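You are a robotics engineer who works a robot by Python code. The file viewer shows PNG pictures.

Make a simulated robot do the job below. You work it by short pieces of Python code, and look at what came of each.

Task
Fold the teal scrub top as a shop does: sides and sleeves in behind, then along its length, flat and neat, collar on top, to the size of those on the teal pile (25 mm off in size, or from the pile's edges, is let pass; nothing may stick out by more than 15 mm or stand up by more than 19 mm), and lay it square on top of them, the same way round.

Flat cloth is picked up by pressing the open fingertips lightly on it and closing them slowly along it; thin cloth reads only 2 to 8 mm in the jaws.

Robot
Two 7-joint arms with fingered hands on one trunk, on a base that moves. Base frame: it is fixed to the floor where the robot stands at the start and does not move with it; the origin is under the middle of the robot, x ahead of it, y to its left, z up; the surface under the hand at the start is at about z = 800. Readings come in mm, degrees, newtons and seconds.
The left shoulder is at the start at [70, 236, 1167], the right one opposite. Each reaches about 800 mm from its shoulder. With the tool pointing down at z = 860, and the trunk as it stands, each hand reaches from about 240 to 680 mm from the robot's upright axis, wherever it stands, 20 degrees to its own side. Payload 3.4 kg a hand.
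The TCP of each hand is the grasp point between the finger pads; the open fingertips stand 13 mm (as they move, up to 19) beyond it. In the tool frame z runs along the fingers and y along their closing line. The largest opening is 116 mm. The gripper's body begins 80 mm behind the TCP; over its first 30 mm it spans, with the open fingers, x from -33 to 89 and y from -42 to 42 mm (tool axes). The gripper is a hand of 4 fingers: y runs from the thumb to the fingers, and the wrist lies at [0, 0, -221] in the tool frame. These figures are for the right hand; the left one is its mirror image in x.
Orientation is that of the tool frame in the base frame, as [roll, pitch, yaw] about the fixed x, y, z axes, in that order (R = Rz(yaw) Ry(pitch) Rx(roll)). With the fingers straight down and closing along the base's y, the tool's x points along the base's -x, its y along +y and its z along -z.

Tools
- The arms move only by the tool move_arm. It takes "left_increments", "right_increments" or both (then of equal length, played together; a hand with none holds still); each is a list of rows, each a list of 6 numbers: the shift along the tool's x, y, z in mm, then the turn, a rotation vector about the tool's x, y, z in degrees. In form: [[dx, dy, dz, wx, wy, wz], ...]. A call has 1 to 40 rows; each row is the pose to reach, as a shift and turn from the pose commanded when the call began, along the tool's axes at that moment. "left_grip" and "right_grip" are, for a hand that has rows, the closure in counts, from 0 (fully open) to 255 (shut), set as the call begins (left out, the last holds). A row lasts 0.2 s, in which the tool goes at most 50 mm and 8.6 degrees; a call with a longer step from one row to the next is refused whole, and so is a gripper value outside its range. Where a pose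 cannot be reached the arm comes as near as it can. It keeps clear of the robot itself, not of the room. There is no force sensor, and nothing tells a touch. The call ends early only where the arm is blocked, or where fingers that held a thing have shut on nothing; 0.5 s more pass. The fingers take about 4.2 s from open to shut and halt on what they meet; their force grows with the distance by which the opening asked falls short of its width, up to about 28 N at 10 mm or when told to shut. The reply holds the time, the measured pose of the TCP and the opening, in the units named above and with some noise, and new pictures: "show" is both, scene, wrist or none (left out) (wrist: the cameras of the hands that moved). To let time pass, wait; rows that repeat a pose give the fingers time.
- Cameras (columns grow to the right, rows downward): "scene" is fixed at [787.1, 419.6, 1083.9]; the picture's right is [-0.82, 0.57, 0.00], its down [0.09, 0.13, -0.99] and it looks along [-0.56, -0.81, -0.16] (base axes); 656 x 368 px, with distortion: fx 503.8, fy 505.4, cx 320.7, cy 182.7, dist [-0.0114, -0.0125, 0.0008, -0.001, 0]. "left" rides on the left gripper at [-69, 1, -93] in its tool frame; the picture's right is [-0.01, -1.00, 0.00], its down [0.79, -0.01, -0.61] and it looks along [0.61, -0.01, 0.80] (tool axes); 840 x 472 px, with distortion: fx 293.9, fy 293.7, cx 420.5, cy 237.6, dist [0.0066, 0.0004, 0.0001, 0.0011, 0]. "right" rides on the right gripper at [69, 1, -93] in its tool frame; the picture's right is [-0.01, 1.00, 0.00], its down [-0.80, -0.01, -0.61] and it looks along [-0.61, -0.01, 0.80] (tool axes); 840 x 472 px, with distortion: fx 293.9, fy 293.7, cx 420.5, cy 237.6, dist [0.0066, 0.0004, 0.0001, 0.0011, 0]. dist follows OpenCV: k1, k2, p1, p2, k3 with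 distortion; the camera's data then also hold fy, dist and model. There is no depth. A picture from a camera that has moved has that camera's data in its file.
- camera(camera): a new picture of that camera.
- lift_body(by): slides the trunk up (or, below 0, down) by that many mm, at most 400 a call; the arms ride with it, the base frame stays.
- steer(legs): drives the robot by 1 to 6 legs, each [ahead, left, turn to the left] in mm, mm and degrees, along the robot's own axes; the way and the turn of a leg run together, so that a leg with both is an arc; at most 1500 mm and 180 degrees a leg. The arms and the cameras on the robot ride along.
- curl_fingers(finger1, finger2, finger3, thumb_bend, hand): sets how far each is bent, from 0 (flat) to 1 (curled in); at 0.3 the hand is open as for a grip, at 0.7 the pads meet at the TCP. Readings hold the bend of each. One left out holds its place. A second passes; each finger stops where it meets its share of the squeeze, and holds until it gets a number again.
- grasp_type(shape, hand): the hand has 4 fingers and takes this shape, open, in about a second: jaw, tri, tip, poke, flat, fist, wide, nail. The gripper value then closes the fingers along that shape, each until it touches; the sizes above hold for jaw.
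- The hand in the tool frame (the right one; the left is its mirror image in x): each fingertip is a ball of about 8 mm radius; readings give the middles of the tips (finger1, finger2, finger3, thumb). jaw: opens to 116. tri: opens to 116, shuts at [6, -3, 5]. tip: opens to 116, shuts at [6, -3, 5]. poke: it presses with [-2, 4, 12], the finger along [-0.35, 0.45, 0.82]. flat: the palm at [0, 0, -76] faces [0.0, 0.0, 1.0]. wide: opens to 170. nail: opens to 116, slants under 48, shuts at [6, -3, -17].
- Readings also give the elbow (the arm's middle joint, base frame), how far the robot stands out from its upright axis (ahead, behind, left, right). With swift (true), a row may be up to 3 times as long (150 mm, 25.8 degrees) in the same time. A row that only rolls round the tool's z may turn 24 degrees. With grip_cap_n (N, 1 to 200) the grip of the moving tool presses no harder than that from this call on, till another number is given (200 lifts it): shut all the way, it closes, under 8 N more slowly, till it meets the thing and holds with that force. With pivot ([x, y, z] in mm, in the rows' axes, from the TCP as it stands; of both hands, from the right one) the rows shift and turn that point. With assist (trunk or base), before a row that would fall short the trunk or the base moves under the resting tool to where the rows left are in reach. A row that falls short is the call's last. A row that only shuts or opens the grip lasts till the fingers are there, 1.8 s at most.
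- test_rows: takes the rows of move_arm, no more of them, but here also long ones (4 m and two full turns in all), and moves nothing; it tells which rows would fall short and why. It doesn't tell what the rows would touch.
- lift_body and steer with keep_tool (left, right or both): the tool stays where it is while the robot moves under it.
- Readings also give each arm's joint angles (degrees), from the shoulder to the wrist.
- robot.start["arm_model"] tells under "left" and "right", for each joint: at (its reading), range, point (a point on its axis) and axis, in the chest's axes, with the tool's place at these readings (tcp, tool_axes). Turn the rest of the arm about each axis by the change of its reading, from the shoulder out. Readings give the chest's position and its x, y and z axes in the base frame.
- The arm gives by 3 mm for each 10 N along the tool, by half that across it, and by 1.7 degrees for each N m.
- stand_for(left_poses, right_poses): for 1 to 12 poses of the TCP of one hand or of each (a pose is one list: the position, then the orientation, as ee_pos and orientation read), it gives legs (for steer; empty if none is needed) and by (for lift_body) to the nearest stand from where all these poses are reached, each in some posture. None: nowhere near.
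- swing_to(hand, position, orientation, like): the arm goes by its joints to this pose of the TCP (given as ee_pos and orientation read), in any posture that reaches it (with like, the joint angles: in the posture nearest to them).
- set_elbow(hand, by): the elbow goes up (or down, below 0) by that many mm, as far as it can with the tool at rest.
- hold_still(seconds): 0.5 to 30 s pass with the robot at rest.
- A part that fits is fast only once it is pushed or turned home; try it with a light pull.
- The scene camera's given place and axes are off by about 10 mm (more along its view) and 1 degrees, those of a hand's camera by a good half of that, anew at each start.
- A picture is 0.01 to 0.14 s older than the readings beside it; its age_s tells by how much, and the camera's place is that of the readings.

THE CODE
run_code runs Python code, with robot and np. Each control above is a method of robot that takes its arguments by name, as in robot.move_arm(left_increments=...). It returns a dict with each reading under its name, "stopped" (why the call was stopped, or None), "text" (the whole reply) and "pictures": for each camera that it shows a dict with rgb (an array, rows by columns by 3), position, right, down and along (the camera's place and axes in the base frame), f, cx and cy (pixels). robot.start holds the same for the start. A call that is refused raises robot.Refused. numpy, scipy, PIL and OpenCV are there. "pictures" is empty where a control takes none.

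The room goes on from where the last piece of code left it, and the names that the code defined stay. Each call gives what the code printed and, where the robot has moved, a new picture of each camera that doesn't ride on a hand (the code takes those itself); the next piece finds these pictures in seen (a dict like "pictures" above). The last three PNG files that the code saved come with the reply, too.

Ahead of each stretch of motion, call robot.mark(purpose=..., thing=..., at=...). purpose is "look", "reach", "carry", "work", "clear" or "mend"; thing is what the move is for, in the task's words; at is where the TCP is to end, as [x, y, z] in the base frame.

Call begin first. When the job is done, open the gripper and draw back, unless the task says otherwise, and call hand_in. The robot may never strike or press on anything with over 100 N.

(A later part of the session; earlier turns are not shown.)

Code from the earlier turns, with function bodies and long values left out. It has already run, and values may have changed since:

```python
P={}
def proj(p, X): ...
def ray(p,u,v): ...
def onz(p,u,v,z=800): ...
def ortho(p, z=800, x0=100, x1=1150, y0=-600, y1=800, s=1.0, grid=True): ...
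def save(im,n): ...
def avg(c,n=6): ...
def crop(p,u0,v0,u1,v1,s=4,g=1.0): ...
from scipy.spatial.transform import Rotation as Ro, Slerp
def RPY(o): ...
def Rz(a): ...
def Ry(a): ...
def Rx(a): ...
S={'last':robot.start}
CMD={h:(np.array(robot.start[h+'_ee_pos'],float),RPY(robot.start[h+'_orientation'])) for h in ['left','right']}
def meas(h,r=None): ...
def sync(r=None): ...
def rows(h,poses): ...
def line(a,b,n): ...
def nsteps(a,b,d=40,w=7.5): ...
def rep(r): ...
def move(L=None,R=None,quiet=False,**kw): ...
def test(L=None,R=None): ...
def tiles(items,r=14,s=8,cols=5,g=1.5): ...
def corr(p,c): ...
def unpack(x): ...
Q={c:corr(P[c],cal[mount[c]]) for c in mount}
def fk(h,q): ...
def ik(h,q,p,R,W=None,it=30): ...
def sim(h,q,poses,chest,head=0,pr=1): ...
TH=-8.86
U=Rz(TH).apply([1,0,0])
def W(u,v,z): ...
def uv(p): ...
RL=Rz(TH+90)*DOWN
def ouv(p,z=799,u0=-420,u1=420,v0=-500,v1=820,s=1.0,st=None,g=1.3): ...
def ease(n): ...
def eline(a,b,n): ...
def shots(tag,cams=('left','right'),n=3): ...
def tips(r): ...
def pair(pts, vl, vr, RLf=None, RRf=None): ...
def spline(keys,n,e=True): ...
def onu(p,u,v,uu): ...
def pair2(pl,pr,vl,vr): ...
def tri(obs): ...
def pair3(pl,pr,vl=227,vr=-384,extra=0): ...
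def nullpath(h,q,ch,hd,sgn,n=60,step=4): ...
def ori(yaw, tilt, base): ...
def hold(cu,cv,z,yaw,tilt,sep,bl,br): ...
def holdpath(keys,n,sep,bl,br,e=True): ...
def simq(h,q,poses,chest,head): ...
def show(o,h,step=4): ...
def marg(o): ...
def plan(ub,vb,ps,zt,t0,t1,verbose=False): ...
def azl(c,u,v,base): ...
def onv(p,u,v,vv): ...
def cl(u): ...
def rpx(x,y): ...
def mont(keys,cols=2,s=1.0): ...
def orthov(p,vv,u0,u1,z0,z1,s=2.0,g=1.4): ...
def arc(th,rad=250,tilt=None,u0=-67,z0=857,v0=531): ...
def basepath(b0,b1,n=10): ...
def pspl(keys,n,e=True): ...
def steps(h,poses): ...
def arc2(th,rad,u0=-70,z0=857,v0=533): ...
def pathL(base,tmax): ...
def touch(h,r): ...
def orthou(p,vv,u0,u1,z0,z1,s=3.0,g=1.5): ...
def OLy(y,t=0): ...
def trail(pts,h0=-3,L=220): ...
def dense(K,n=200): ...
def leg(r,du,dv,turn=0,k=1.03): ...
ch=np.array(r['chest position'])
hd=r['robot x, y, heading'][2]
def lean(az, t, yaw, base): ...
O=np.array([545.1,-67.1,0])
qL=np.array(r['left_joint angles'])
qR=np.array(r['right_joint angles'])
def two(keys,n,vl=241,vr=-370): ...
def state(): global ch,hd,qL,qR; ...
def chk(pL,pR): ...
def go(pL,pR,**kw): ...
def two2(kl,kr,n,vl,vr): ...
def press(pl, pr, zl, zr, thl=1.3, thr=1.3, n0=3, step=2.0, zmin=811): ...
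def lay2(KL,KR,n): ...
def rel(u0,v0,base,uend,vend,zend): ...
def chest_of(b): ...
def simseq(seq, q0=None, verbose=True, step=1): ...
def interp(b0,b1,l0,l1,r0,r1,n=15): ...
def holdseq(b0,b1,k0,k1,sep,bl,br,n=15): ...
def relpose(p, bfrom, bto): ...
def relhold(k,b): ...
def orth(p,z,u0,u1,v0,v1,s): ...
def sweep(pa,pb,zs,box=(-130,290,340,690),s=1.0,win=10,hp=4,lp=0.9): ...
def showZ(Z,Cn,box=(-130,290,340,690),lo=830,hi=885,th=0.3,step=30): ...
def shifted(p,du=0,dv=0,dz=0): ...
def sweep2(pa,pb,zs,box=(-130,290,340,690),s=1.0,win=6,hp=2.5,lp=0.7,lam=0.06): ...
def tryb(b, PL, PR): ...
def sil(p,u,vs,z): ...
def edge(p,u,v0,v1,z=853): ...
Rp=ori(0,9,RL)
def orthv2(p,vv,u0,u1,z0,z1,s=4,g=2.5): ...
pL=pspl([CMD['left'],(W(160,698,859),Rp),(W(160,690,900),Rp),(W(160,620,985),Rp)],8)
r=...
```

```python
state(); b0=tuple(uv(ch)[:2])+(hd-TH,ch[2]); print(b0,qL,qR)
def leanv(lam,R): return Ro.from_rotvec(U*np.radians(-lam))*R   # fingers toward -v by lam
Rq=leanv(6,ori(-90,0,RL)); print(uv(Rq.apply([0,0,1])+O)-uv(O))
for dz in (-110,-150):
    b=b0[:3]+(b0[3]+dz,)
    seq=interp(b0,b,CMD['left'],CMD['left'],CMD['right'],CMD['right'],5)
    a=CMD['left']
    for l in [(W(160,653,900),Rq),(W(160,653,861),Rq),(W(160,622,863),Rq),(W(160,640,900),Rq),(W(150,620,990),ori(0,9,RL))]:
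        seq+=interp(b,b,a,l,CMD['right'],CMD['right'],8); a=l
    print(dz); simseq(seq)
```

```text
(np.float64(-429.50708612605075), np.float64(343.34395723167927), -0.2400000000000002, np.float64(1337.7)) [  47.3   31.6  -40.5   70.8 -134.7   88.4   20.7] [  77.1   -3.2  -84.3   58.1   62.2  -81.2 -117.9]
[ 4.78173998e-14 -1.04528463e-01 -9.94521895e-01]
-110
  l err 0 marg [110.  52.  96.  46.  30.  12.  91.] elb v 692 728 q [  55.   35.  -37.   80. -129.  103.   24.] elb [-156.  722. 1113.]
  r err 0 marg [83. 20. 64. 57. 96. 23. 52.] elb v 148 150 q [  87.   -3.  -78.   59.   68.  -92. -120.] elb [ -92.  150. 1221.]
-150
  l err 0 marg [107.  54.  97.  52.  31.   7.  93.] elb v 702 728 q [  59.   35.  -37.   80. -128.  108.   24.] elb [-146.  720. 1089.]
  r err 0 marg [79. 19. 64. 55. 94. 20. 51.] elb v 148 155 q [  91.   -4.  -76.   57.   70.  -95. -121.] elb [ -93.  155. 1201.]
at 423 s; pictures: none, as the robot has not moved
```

```python
robot.mark(purpose='mend',thing='teal scrub top: pinch the left fold at the shoulder and slide it in',at=W(160,653,862).tolist())
r=robot.lift_body(by=-120,keep_tool='both'); S['last']=r; sync(r)
print(r['stopped'],r['text'].split('time:')[0],uv(CMD['left'][0]),uv(CMD['right'][0]),r['chest position'])
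pL=pspl([CMD['left'],(W(160,652,905),Rq),(W(160,653,872),Rq)],16)
if chk(pL,None):
    r=move(pL,None,quiet=True,left_grip=182); print(uv(np.array(r['left_ee_pos'])),uv(np.array(r['left_elbow'])),r['left_opening'],r['left_fingertips'])
    shots('m63',['left','right'],n=3)
```

```text
None  [159.99442366 620.14220498 986.6       ] [ 135.01426179  400.57478592 1050.8       ] [173.3, 338.4, 1219.4]
  left [22.7, 7.5] err 0 marg [110.  55.  99.  49.  33.  11.  92.] elb v 704 725
  every row is in reach

[160.10490867 652.54587442 871.4       ] [-146.57949186  705.94735821 1107.        ] 33.8 [[-19.2, 23.4, 4.5], [19.2, 24.8, 3.8], [19.8, -24.2, 4.1], [-17.9, -23.8, 4.6]]
at 429 s; pictures: scene, hands.png
```

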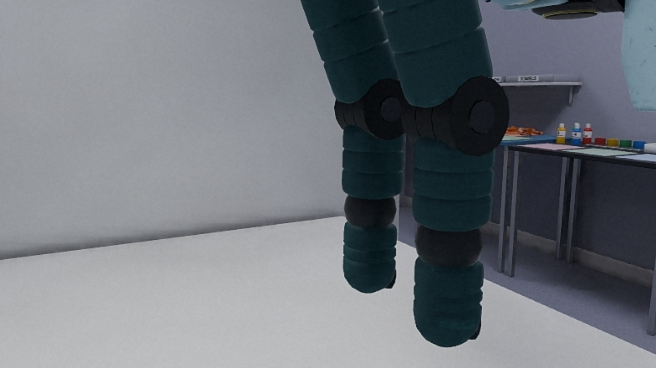

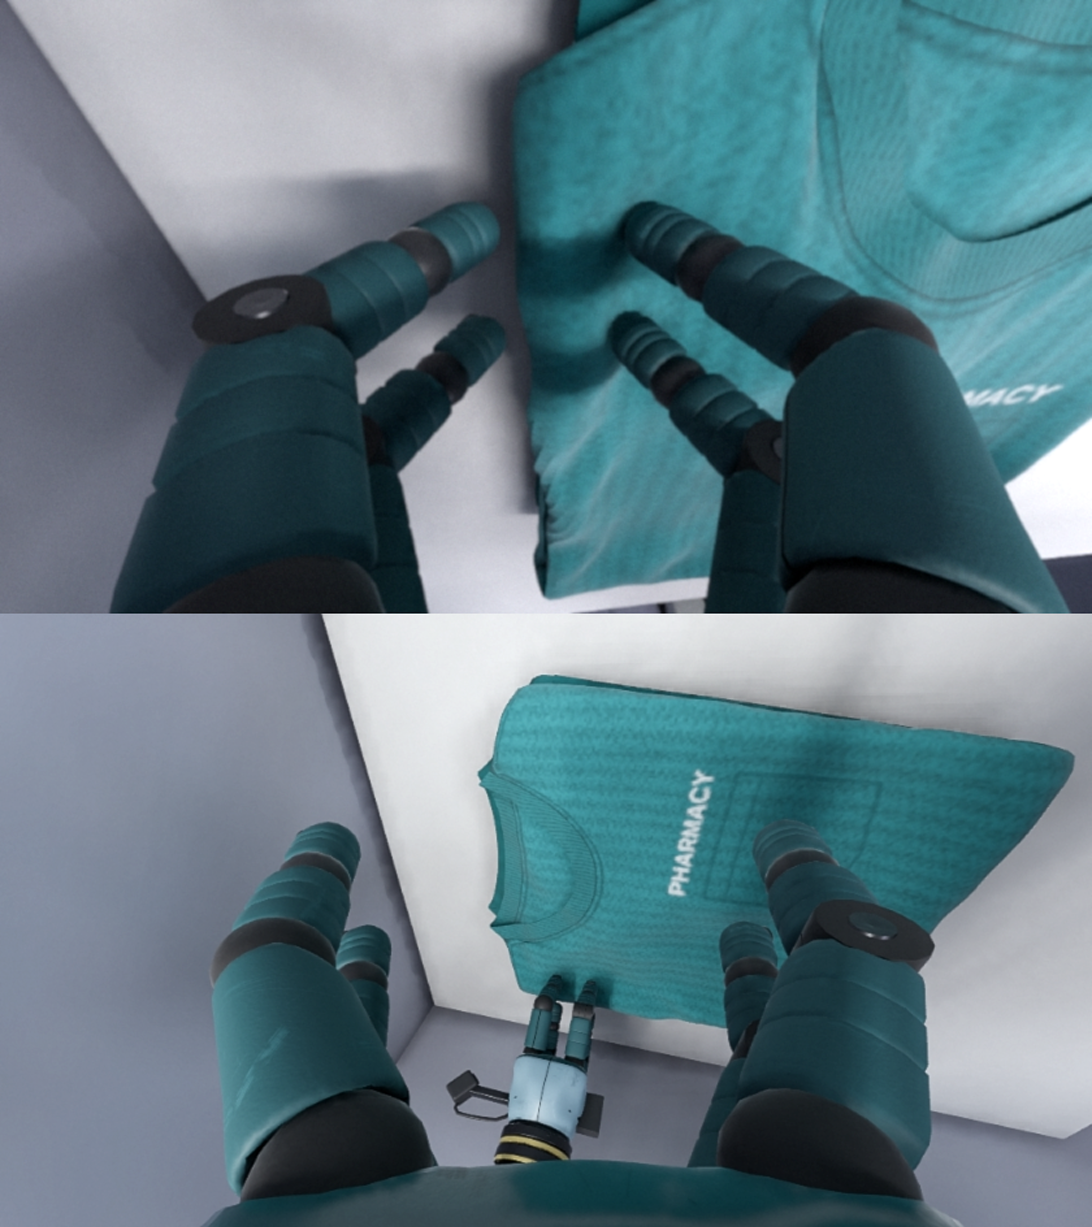

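```python
print(uv(Q['leftm63']['position']),[float(edge(Q['leftm63'],u,668,630,856)) for u in (110,130,160,200,210)])
r=move(eline(CMD['left'],(W(160,653,860),Rq),2),None,quiet=True); print(touch('left',r))
r=move([CMD['left']]*1,None,quiet=True,left_grip=255); print(touch('left',r),r['left_fingertips'])
shots('m64',['left','right'],n=3)
```

```text
[224.93122762 665.26640155 955.32376293] [661.0, 660.5, 664.0, 663.5, 662.5]
(-0.6, [4.5, 3.8, 5.1, 5.0], 31.9)
(0.2, [4.9, 5.2, 6.0, 3.8], 2.7) [[-19.2, 5.1, 4.9], [18.6, 5.3, 5.2], [18.8, -13.6, 6.0], [-18.7, -12.6, 3.8]]
at 433 s; pictures: scene, hands.png
```

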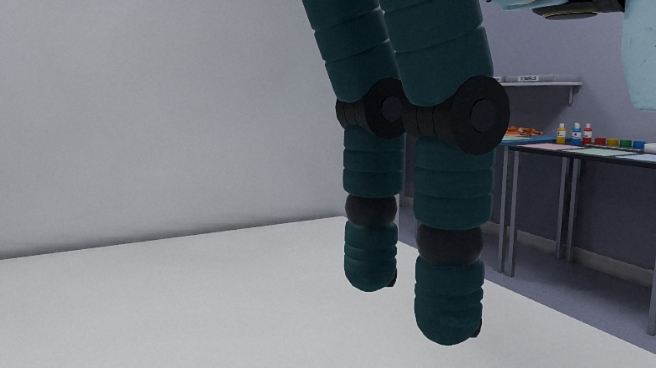

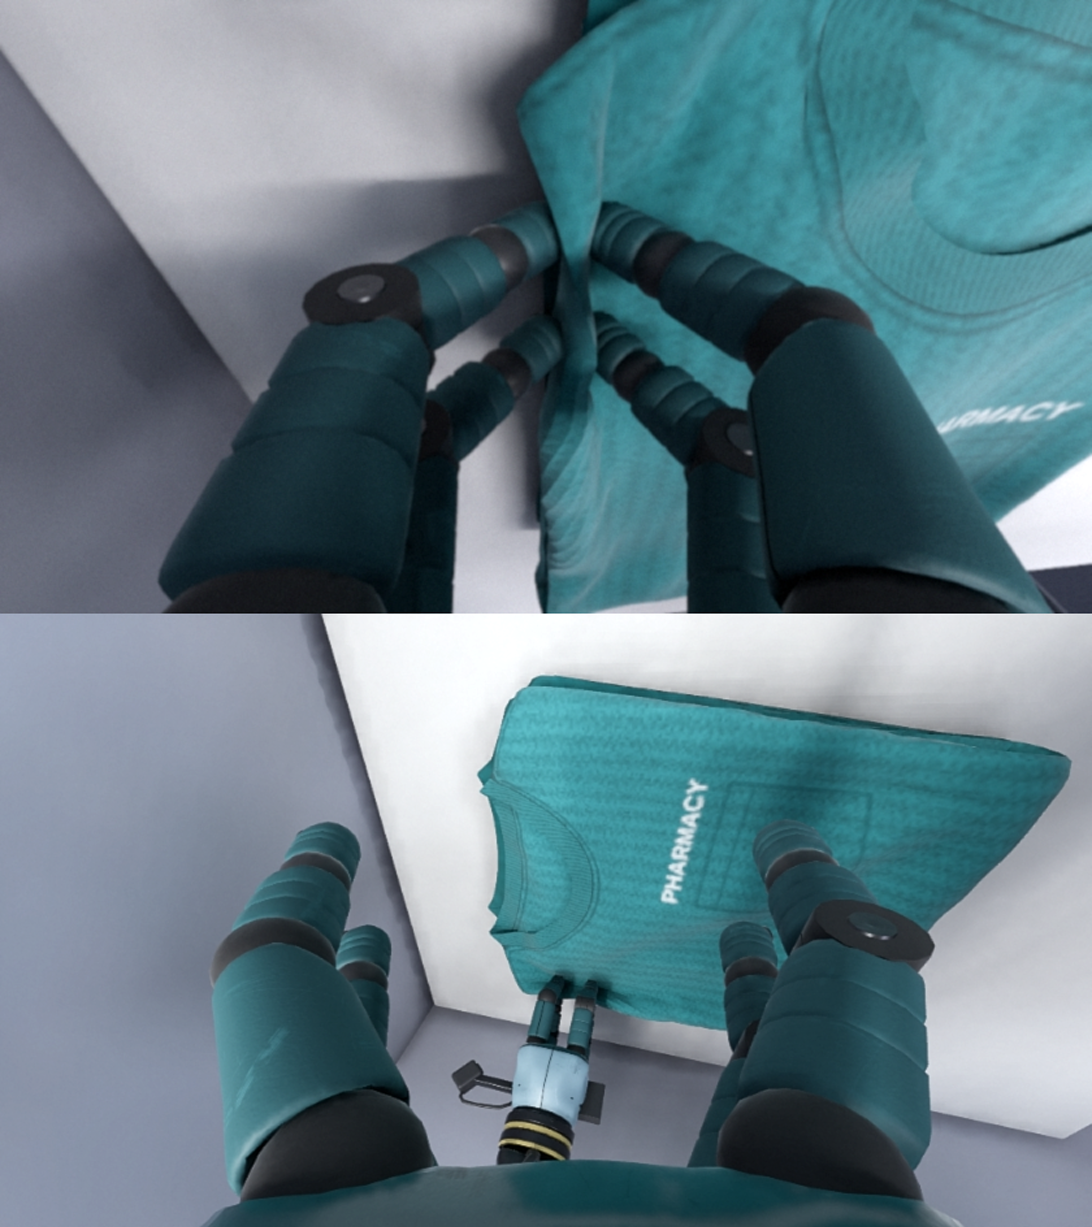

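```python
save(np.hstack([ouv(Q['rightm63'],853,-130,290,330,720,1.9,g=1.5),ouv(Q['rightm64'],853,-130,290,330,720,1.9,g=1.5)]),'o2.png')
save(np.vstack([ouv(Q['rightm'+t],851,-130,260,345,440,3.5,g=1.7).transpose(1,0,2)[::-1] for t in ('63','64')]).copy(),'o.png')
```

```text
at 433 s; pictures: o2.png, o.png
```

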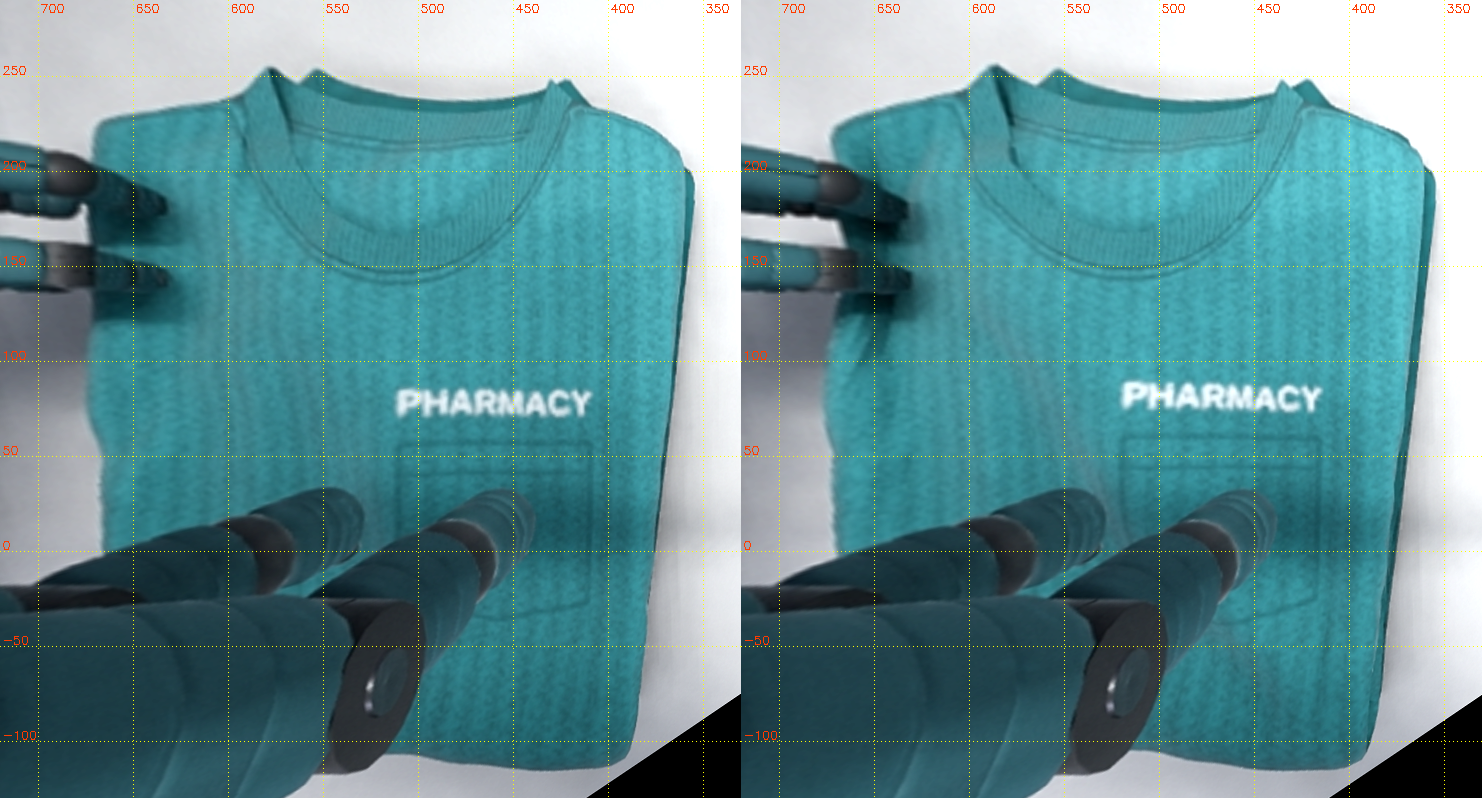

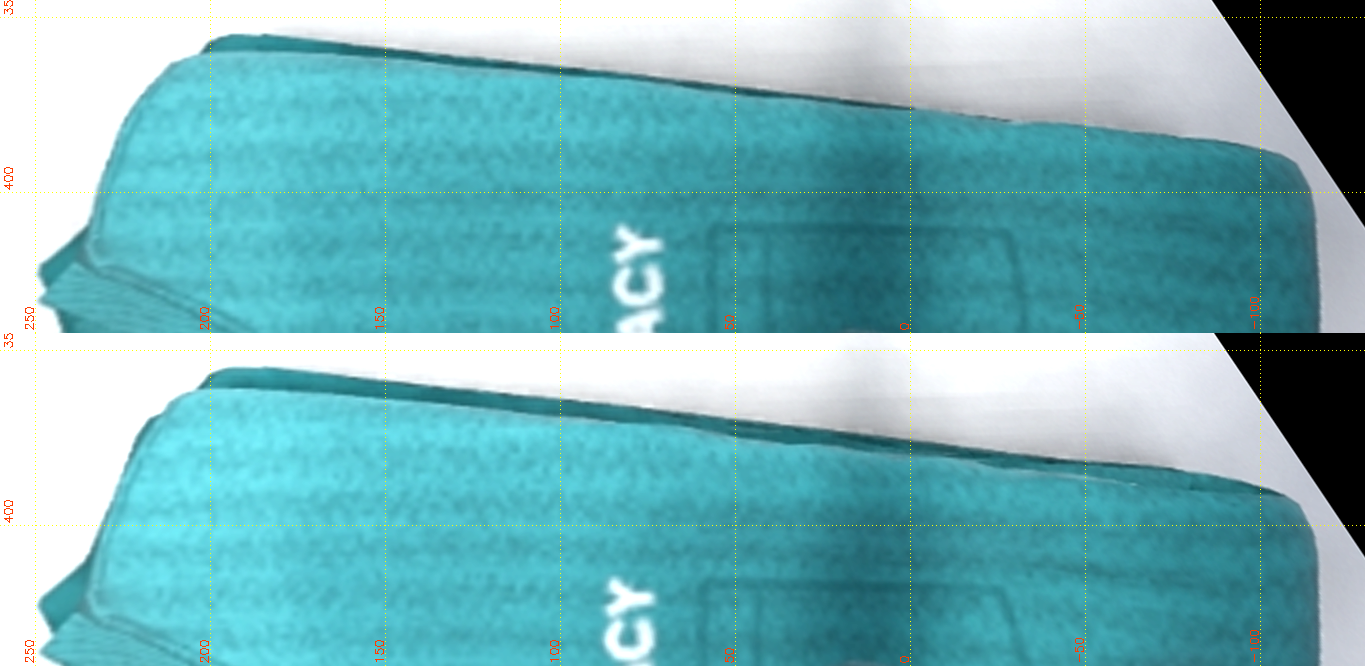

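```python
r=move(eline(CMD['left'],(W(160,625,861.5),Rq),7),None,quiet=True); print(touch('left',r),uv(np.array(r['left_ee_pos'])))
shots('m65',['left','right'],n=4)
save(np.hstack([ouv(Q['rightm64'],853,-130,290,330,720,1.9,g=1.5),ouv(Q['rightm65'],853,-130,290,330,720,1.9,g=1.5)]),'o2.png')
```

```text
(-0.8, [4.9, 5.2, 4.4, 3.2], 2.7) [160.24057903 626.35424229 860.7       ]
at 436 s; pictures: scene, hands.png, o2.png
```

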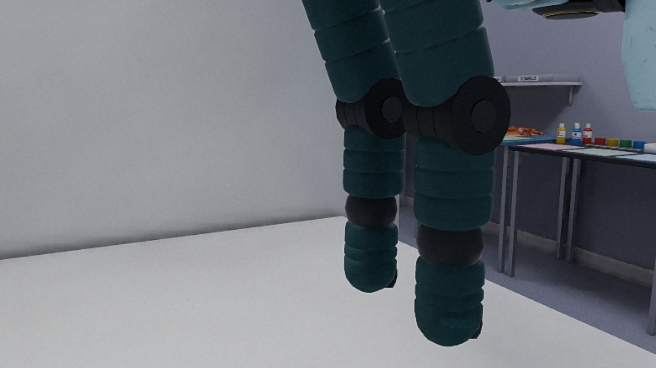

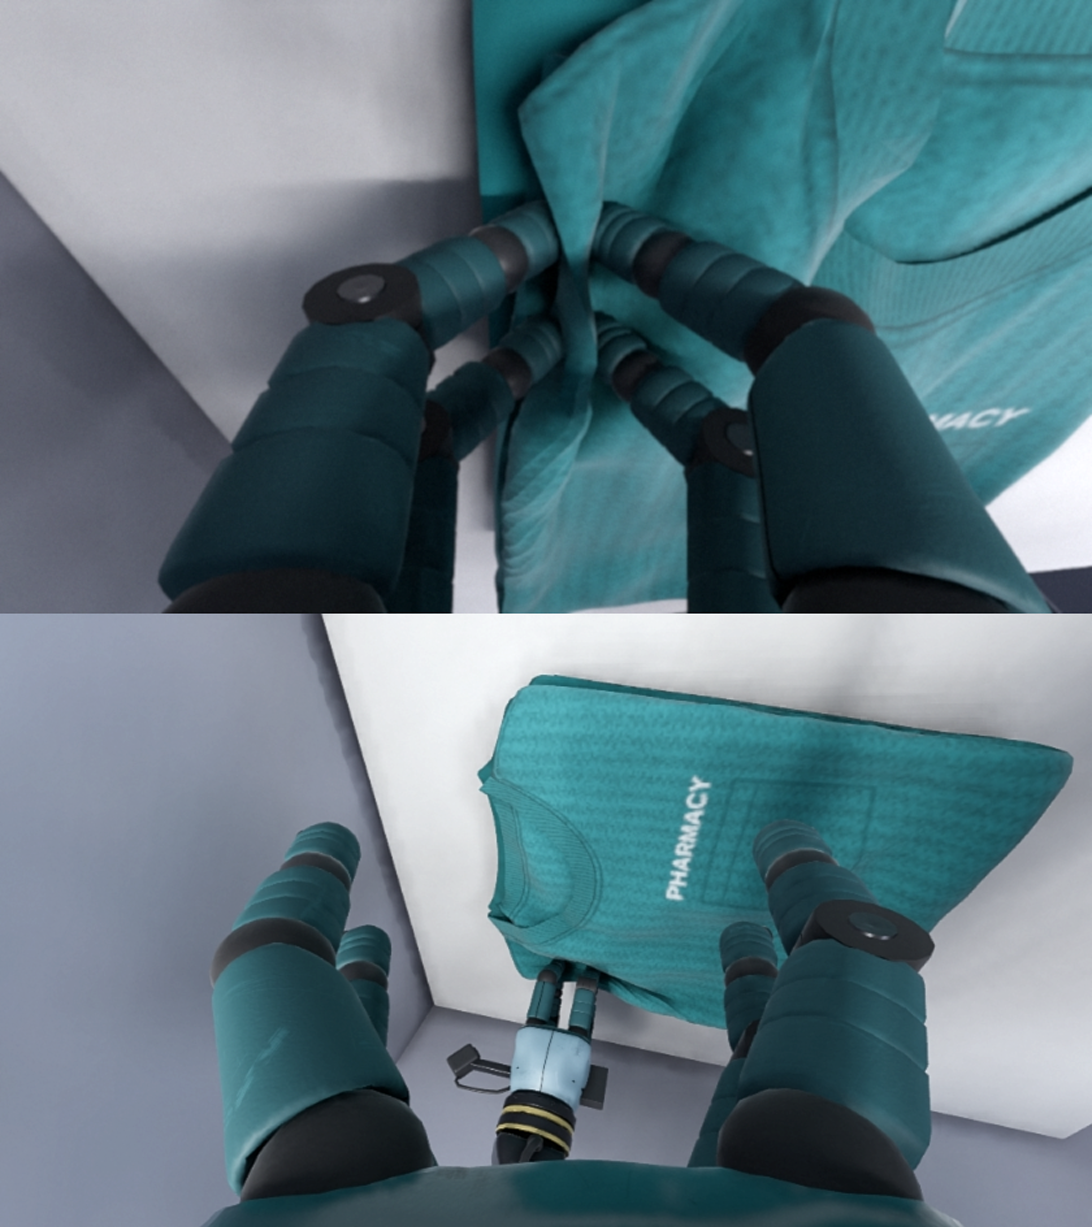

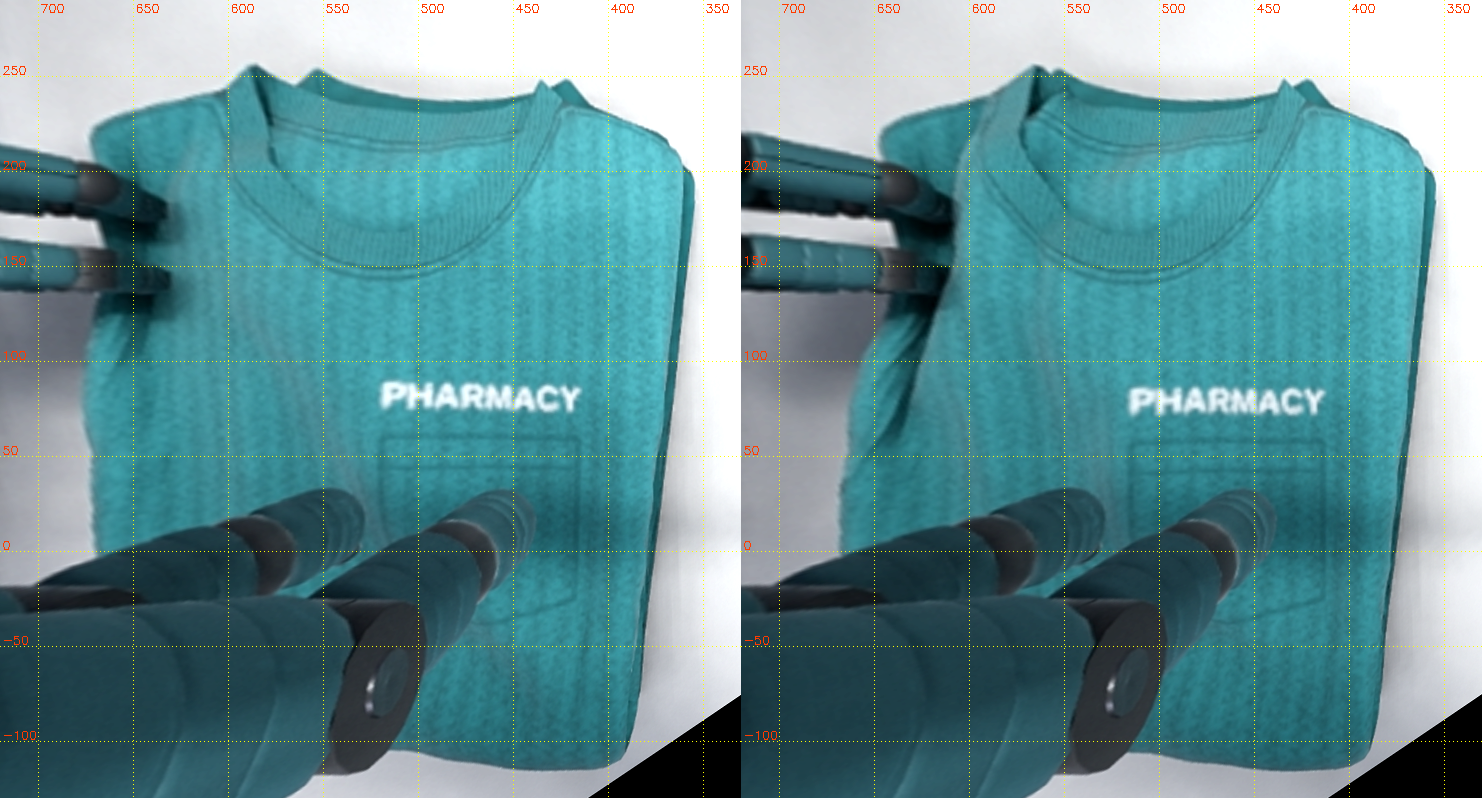

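```python
ks=[(627,862),(632,864),(638,867),(644,872),(648,882)]
pL=[(W(160,v,z),Rq) for v,z in ks]
pL+=pspl([pL[-1],(W(160,650,915),Rq),(W(170,648,975),Rq)],5)
if chk(pL,None):
    r=move(pL,None,quiet=True,left_grip=170); print(uv(np.array(r['left_ee_pos'])),uv(np.array(r['left_elbow'])),r['left_opening'])
    shots('m66',['left','right'],n=6)
    print(uv(Q['leftm66']['position']))
    for t in ('m62','m66'): print(t,[float(edge(Q['right'+t],u,700,600)) for u in (60,80,100,125,150,165,180,200,215)])
    for t in ('m62','m66'): print('L',t,[float(edge(Q['left'+t],u,672,600,856)) for u in (60,80,100,125,150,165,180,200,215)])
    save(np.hstack([ouv(Q['leftm66'],855,-130,290,330,720,1.9,g=1.5),ouv(Q['rightm66'],855,-130,290,330,720,1.9,g=1.5)]),'o2.png')
```

```text
left [23.2, 0.0] err 0 marg [101.  53.  97.  50.  45.  14.  93.] elb v 695 714
  every row is in reach

[170.35406667 648.47589159 973.3       ] [-132.59252437  707.11557929 1145.        ] 39.1
[ 235.27067527  661.31132369 1057.32092553]
m62 [669.0, 674.5, 673.5, 671.5, 670.0, 669.5, 672.0, 671.5, 670.0]
m66 [666.5, 669.0, 667.5, 665.0, 662.0, 660.5, 658.0, 653.0, 652.5]
L m62 [663.0, 664.0, 665.0, 662.5, 666.0, 666.0, 665.5, 664.0, 659.5]
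L m66 [656.0, 656.0, 656.5, 653.0, 651.0, 651.5, 649.5, 649.0, 648.0]
at 438 s; pictures: scene, hands.png, o2.png
```

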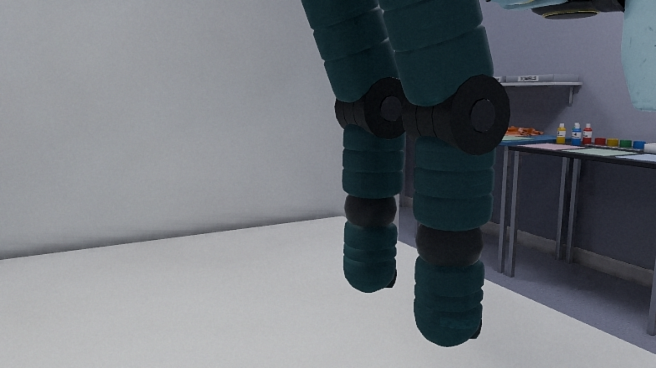

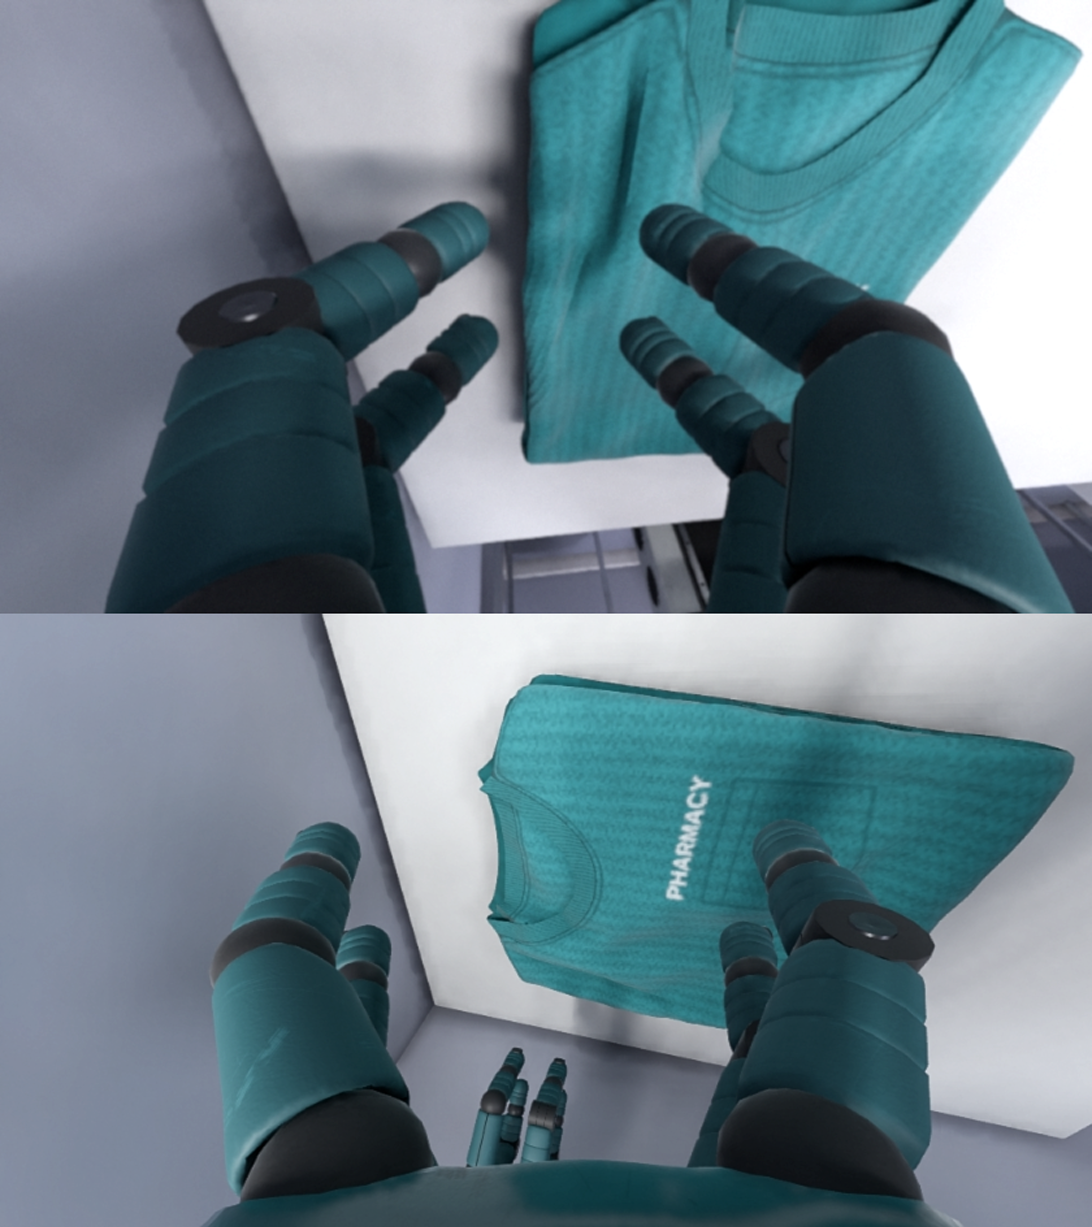

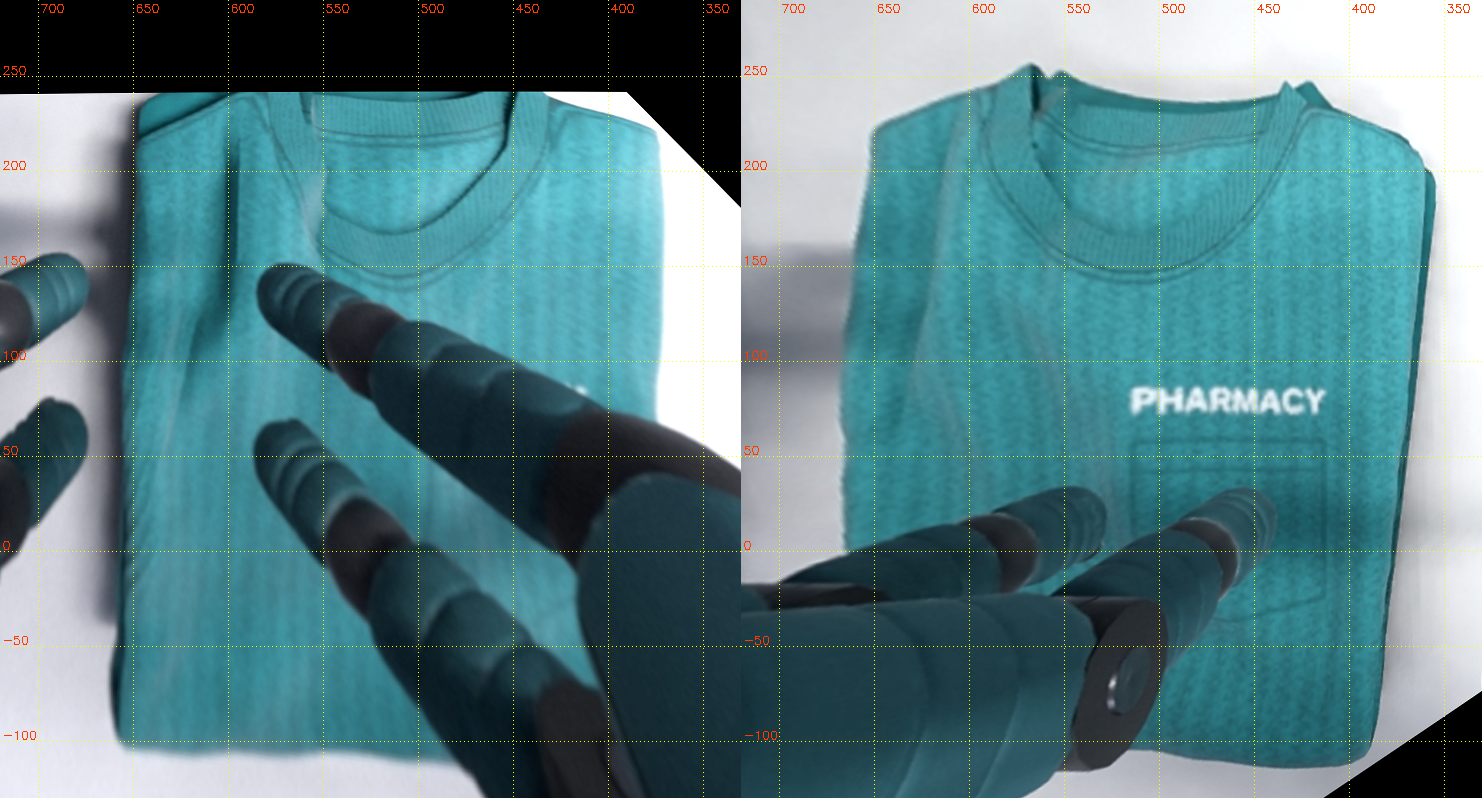

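```python
best=[]
for du in (-5,-4,-3,-2,-1,0,1,2):
    Z,Cn=sweep(Q['leftm66'],shifted(Q['rightm66'],du),np.arange(845,866,1.0),box=(130,230,380,470),win=10,hp=3,lp=0.8); best.append((Cn.mean(),du,np.median(Z)))
print(best); du=max(best)[1]
Z,Cn=sweep2(Q['leftm66'],shifted(Q['rightm66'],du),np.arange(836,892,1.0),win=5,lam=0.04)
save(showZ(Z,Cn,lo=840,hi=885,th=0.25,step=15),'o.png')
QR=shifted(Q['rightm66'],du)
save(np.vstack([np.hstack([ouv(p,z,60,260,500,680,2.2,g=1.7) for z in (860,870,880)]) for p in (Q['leftm66'],QR)]),'o2.png')
```

```text
[(np.float32(0.30855545), -5, np.float64(855.0)), (np.float32(0.3216337), -4, np.float64(851.0)), (np.float32(0.33645996), -3, np.float64(851.0)), (np.float32(0.34198838), -2, np.float64(854.0)), (np.float32(0.40181202), -1, np.float64(857.0)), (np.float32(0.5252173), 0, np.float64(855.0)), (np.float32(0.6162867), 1, np.float64(855.0)), (np.float32(0.55855054), 2, np.float64(855.0))]
at 438 s; pictures: o.png, o2.png
```

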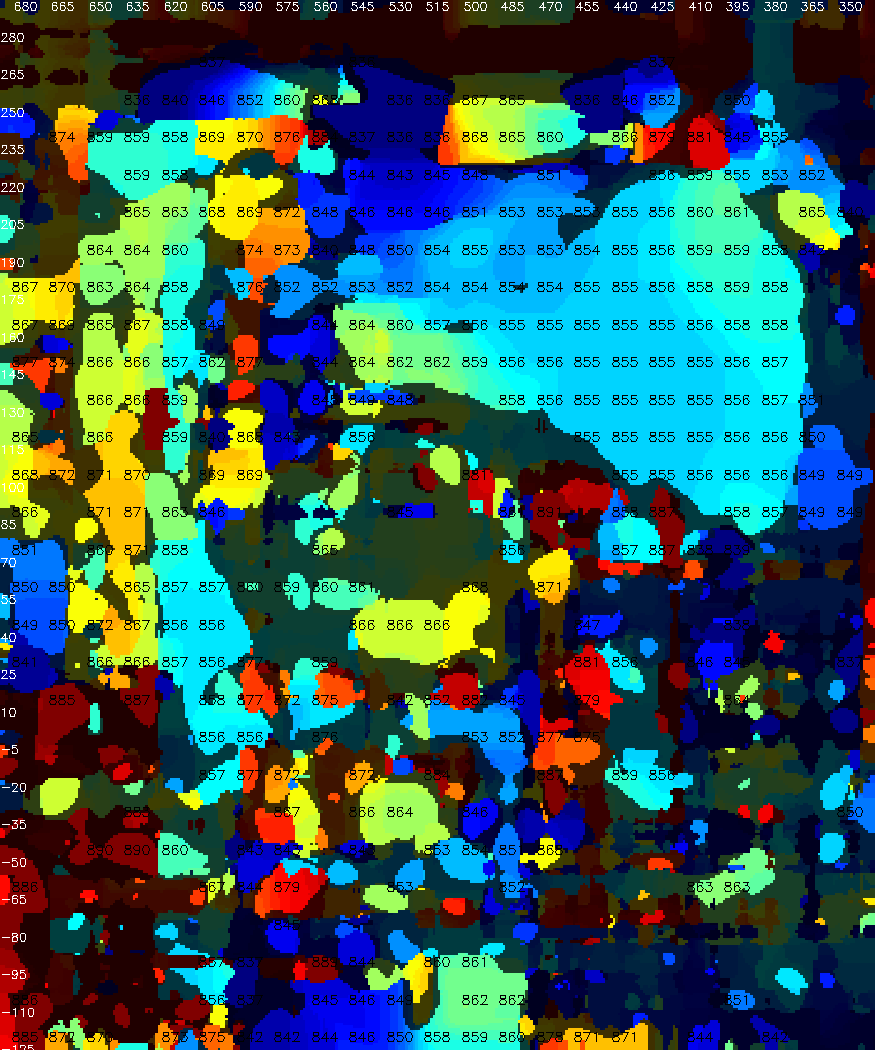

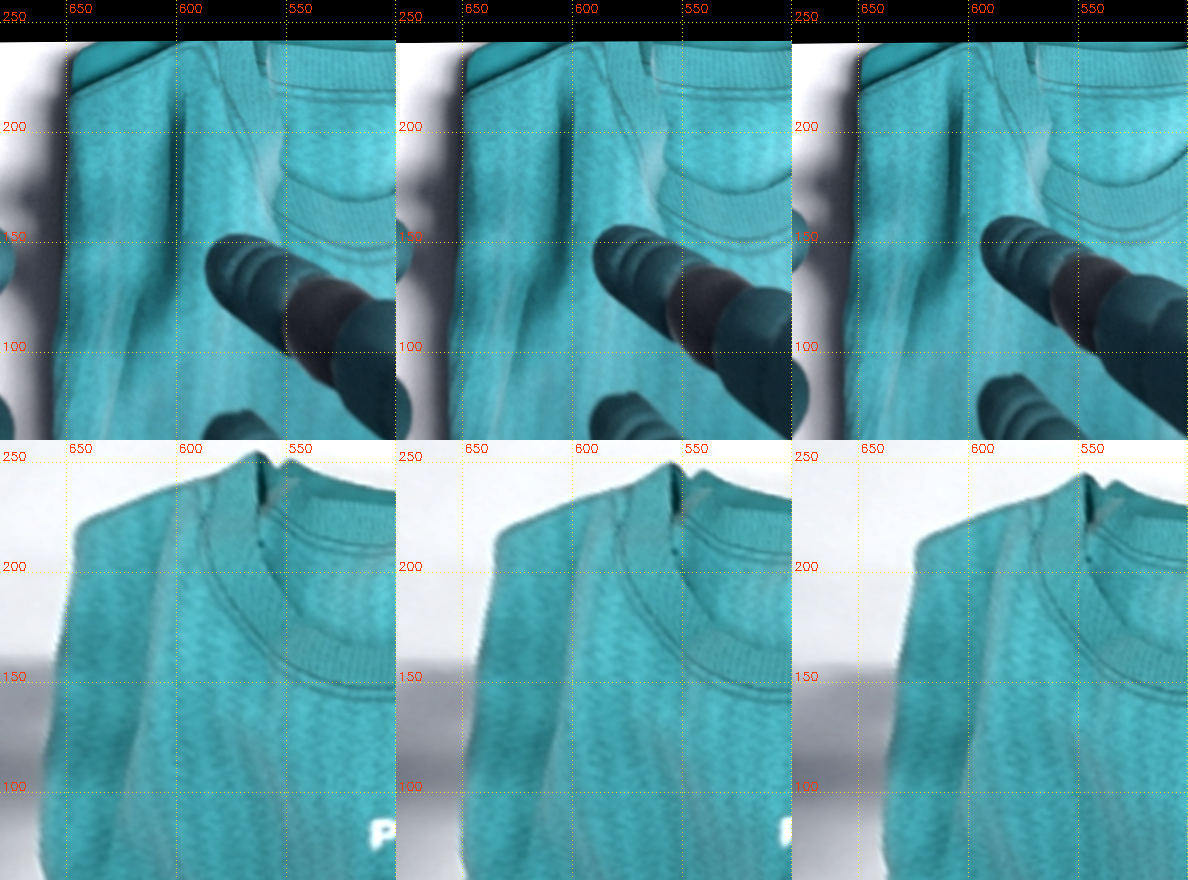

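```python
robot.mark(purpose='work',thing='teal scrub top: pat the wave beside the collar flat',at=W(168,606,875).tolist())
R0=ori(0,0,RL)
pL=pspl([CMD['left'],(W(168,608,915),R0),(W(168,606,893),R0)],15)+line((W(168,606,893),R0),(W(168,606,875),R0),3)
pL+=[pL[-1]]+pspl([pL[-1],(W(168,606,905),R0),(W(150,612,1010),ori(0,9,RL))],7)
if chk(pL,None):
    r=move(pL,None,quiet=True,left_grip=145); print(uv(np.array(r['left_ee_pos'])),uv(np.array(r['left_elbow'])),r['left_opening'])
    shots('m67',['left','right'],n=6)
    print(uv(Q['leftm67']['position']))
    for t in ('m62','m66','m67'): print(t,[float(edge(Q['right'+t],u,700,600)) for u in (60,80,100,125,150,165,180,200,215)])
    for t in ('m62','m66','m67'): print('L',t,[float(edge(Q['left'+t],u,672,600,856)) for u in (60,80,100,125,150,165,180,200,215)])
    def heights(t,box=(130,230,380,470)):
        best=[]
        for du in (-4,-3,-2,-1,0,1,2,3):
            Z,Cn=sweep(Q['left'+t],shifted(Q['right'+t],du),np.arange(845,866,1.0),box=box,win=10,hp=3,lp=0.8); best.append((round(float(Cn.mean()),2),du,float(np.median(Z))))
        print(max(best)); du=max(best)[1]
        return sweep2(Q['left'+t],shifted(Q['right'+t],du),np.arange(836,892,1.0),win=5,lam=0.04)
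    Z,Cn=heights('m67'); save(showZ(Z,Cn,lo=840,hi=885,th=0.25,step=15),'o.png')
    save(np.hstack([ouv(Q['leftm67'],855,-130,290,330,720,1.9,g=1.5),ouv(Q['rightm67'],855,-130,290,330,720,1.9,g=1.5)]),'o2.png')
```

```text
left [24.3, 7.8] err 0 marg [102.  45. 101.  50.  30.   7.  99.] elb v 665 715
  every row is in reach

[ 150.13320813  612.63378116 1008.3       ] [-151.01995709  721.4483991  1119.        ] 49.6
[ 132.48386085  677.83350413 1091.3283786 ]
m62 [669.0, 674.5, 673.5, 671.5, 670.0, 669.5, 672.0, 671.5, 670.0]
m66 [666.5, 669.0, 667.5, 665.0, 662.0, 660.5, 658.0, 653.0, 652.5]
m67 [667.0, 669.5, 668.0, 665.5, 662.5, 660.5, 658.0, 653.5, 652.0]
L m62 [663.0, 664.0, 665.0, 662.5, 666.0, 666.0, 665.5, 664.0, 659.5]
L m66 [656.0, 656.0, 656.5, 653.0, 651.0, 651.5, 649.5, 649.0, 648.0]
L m67 [658.5, 658.5, 659.0, 656.0, 654.0, 654.0, 652.5, 652.0, 649.5]
(0.59, -2, 853.0)
at 444 s; pictures: scene, hands.png, o.png, o2.png
```

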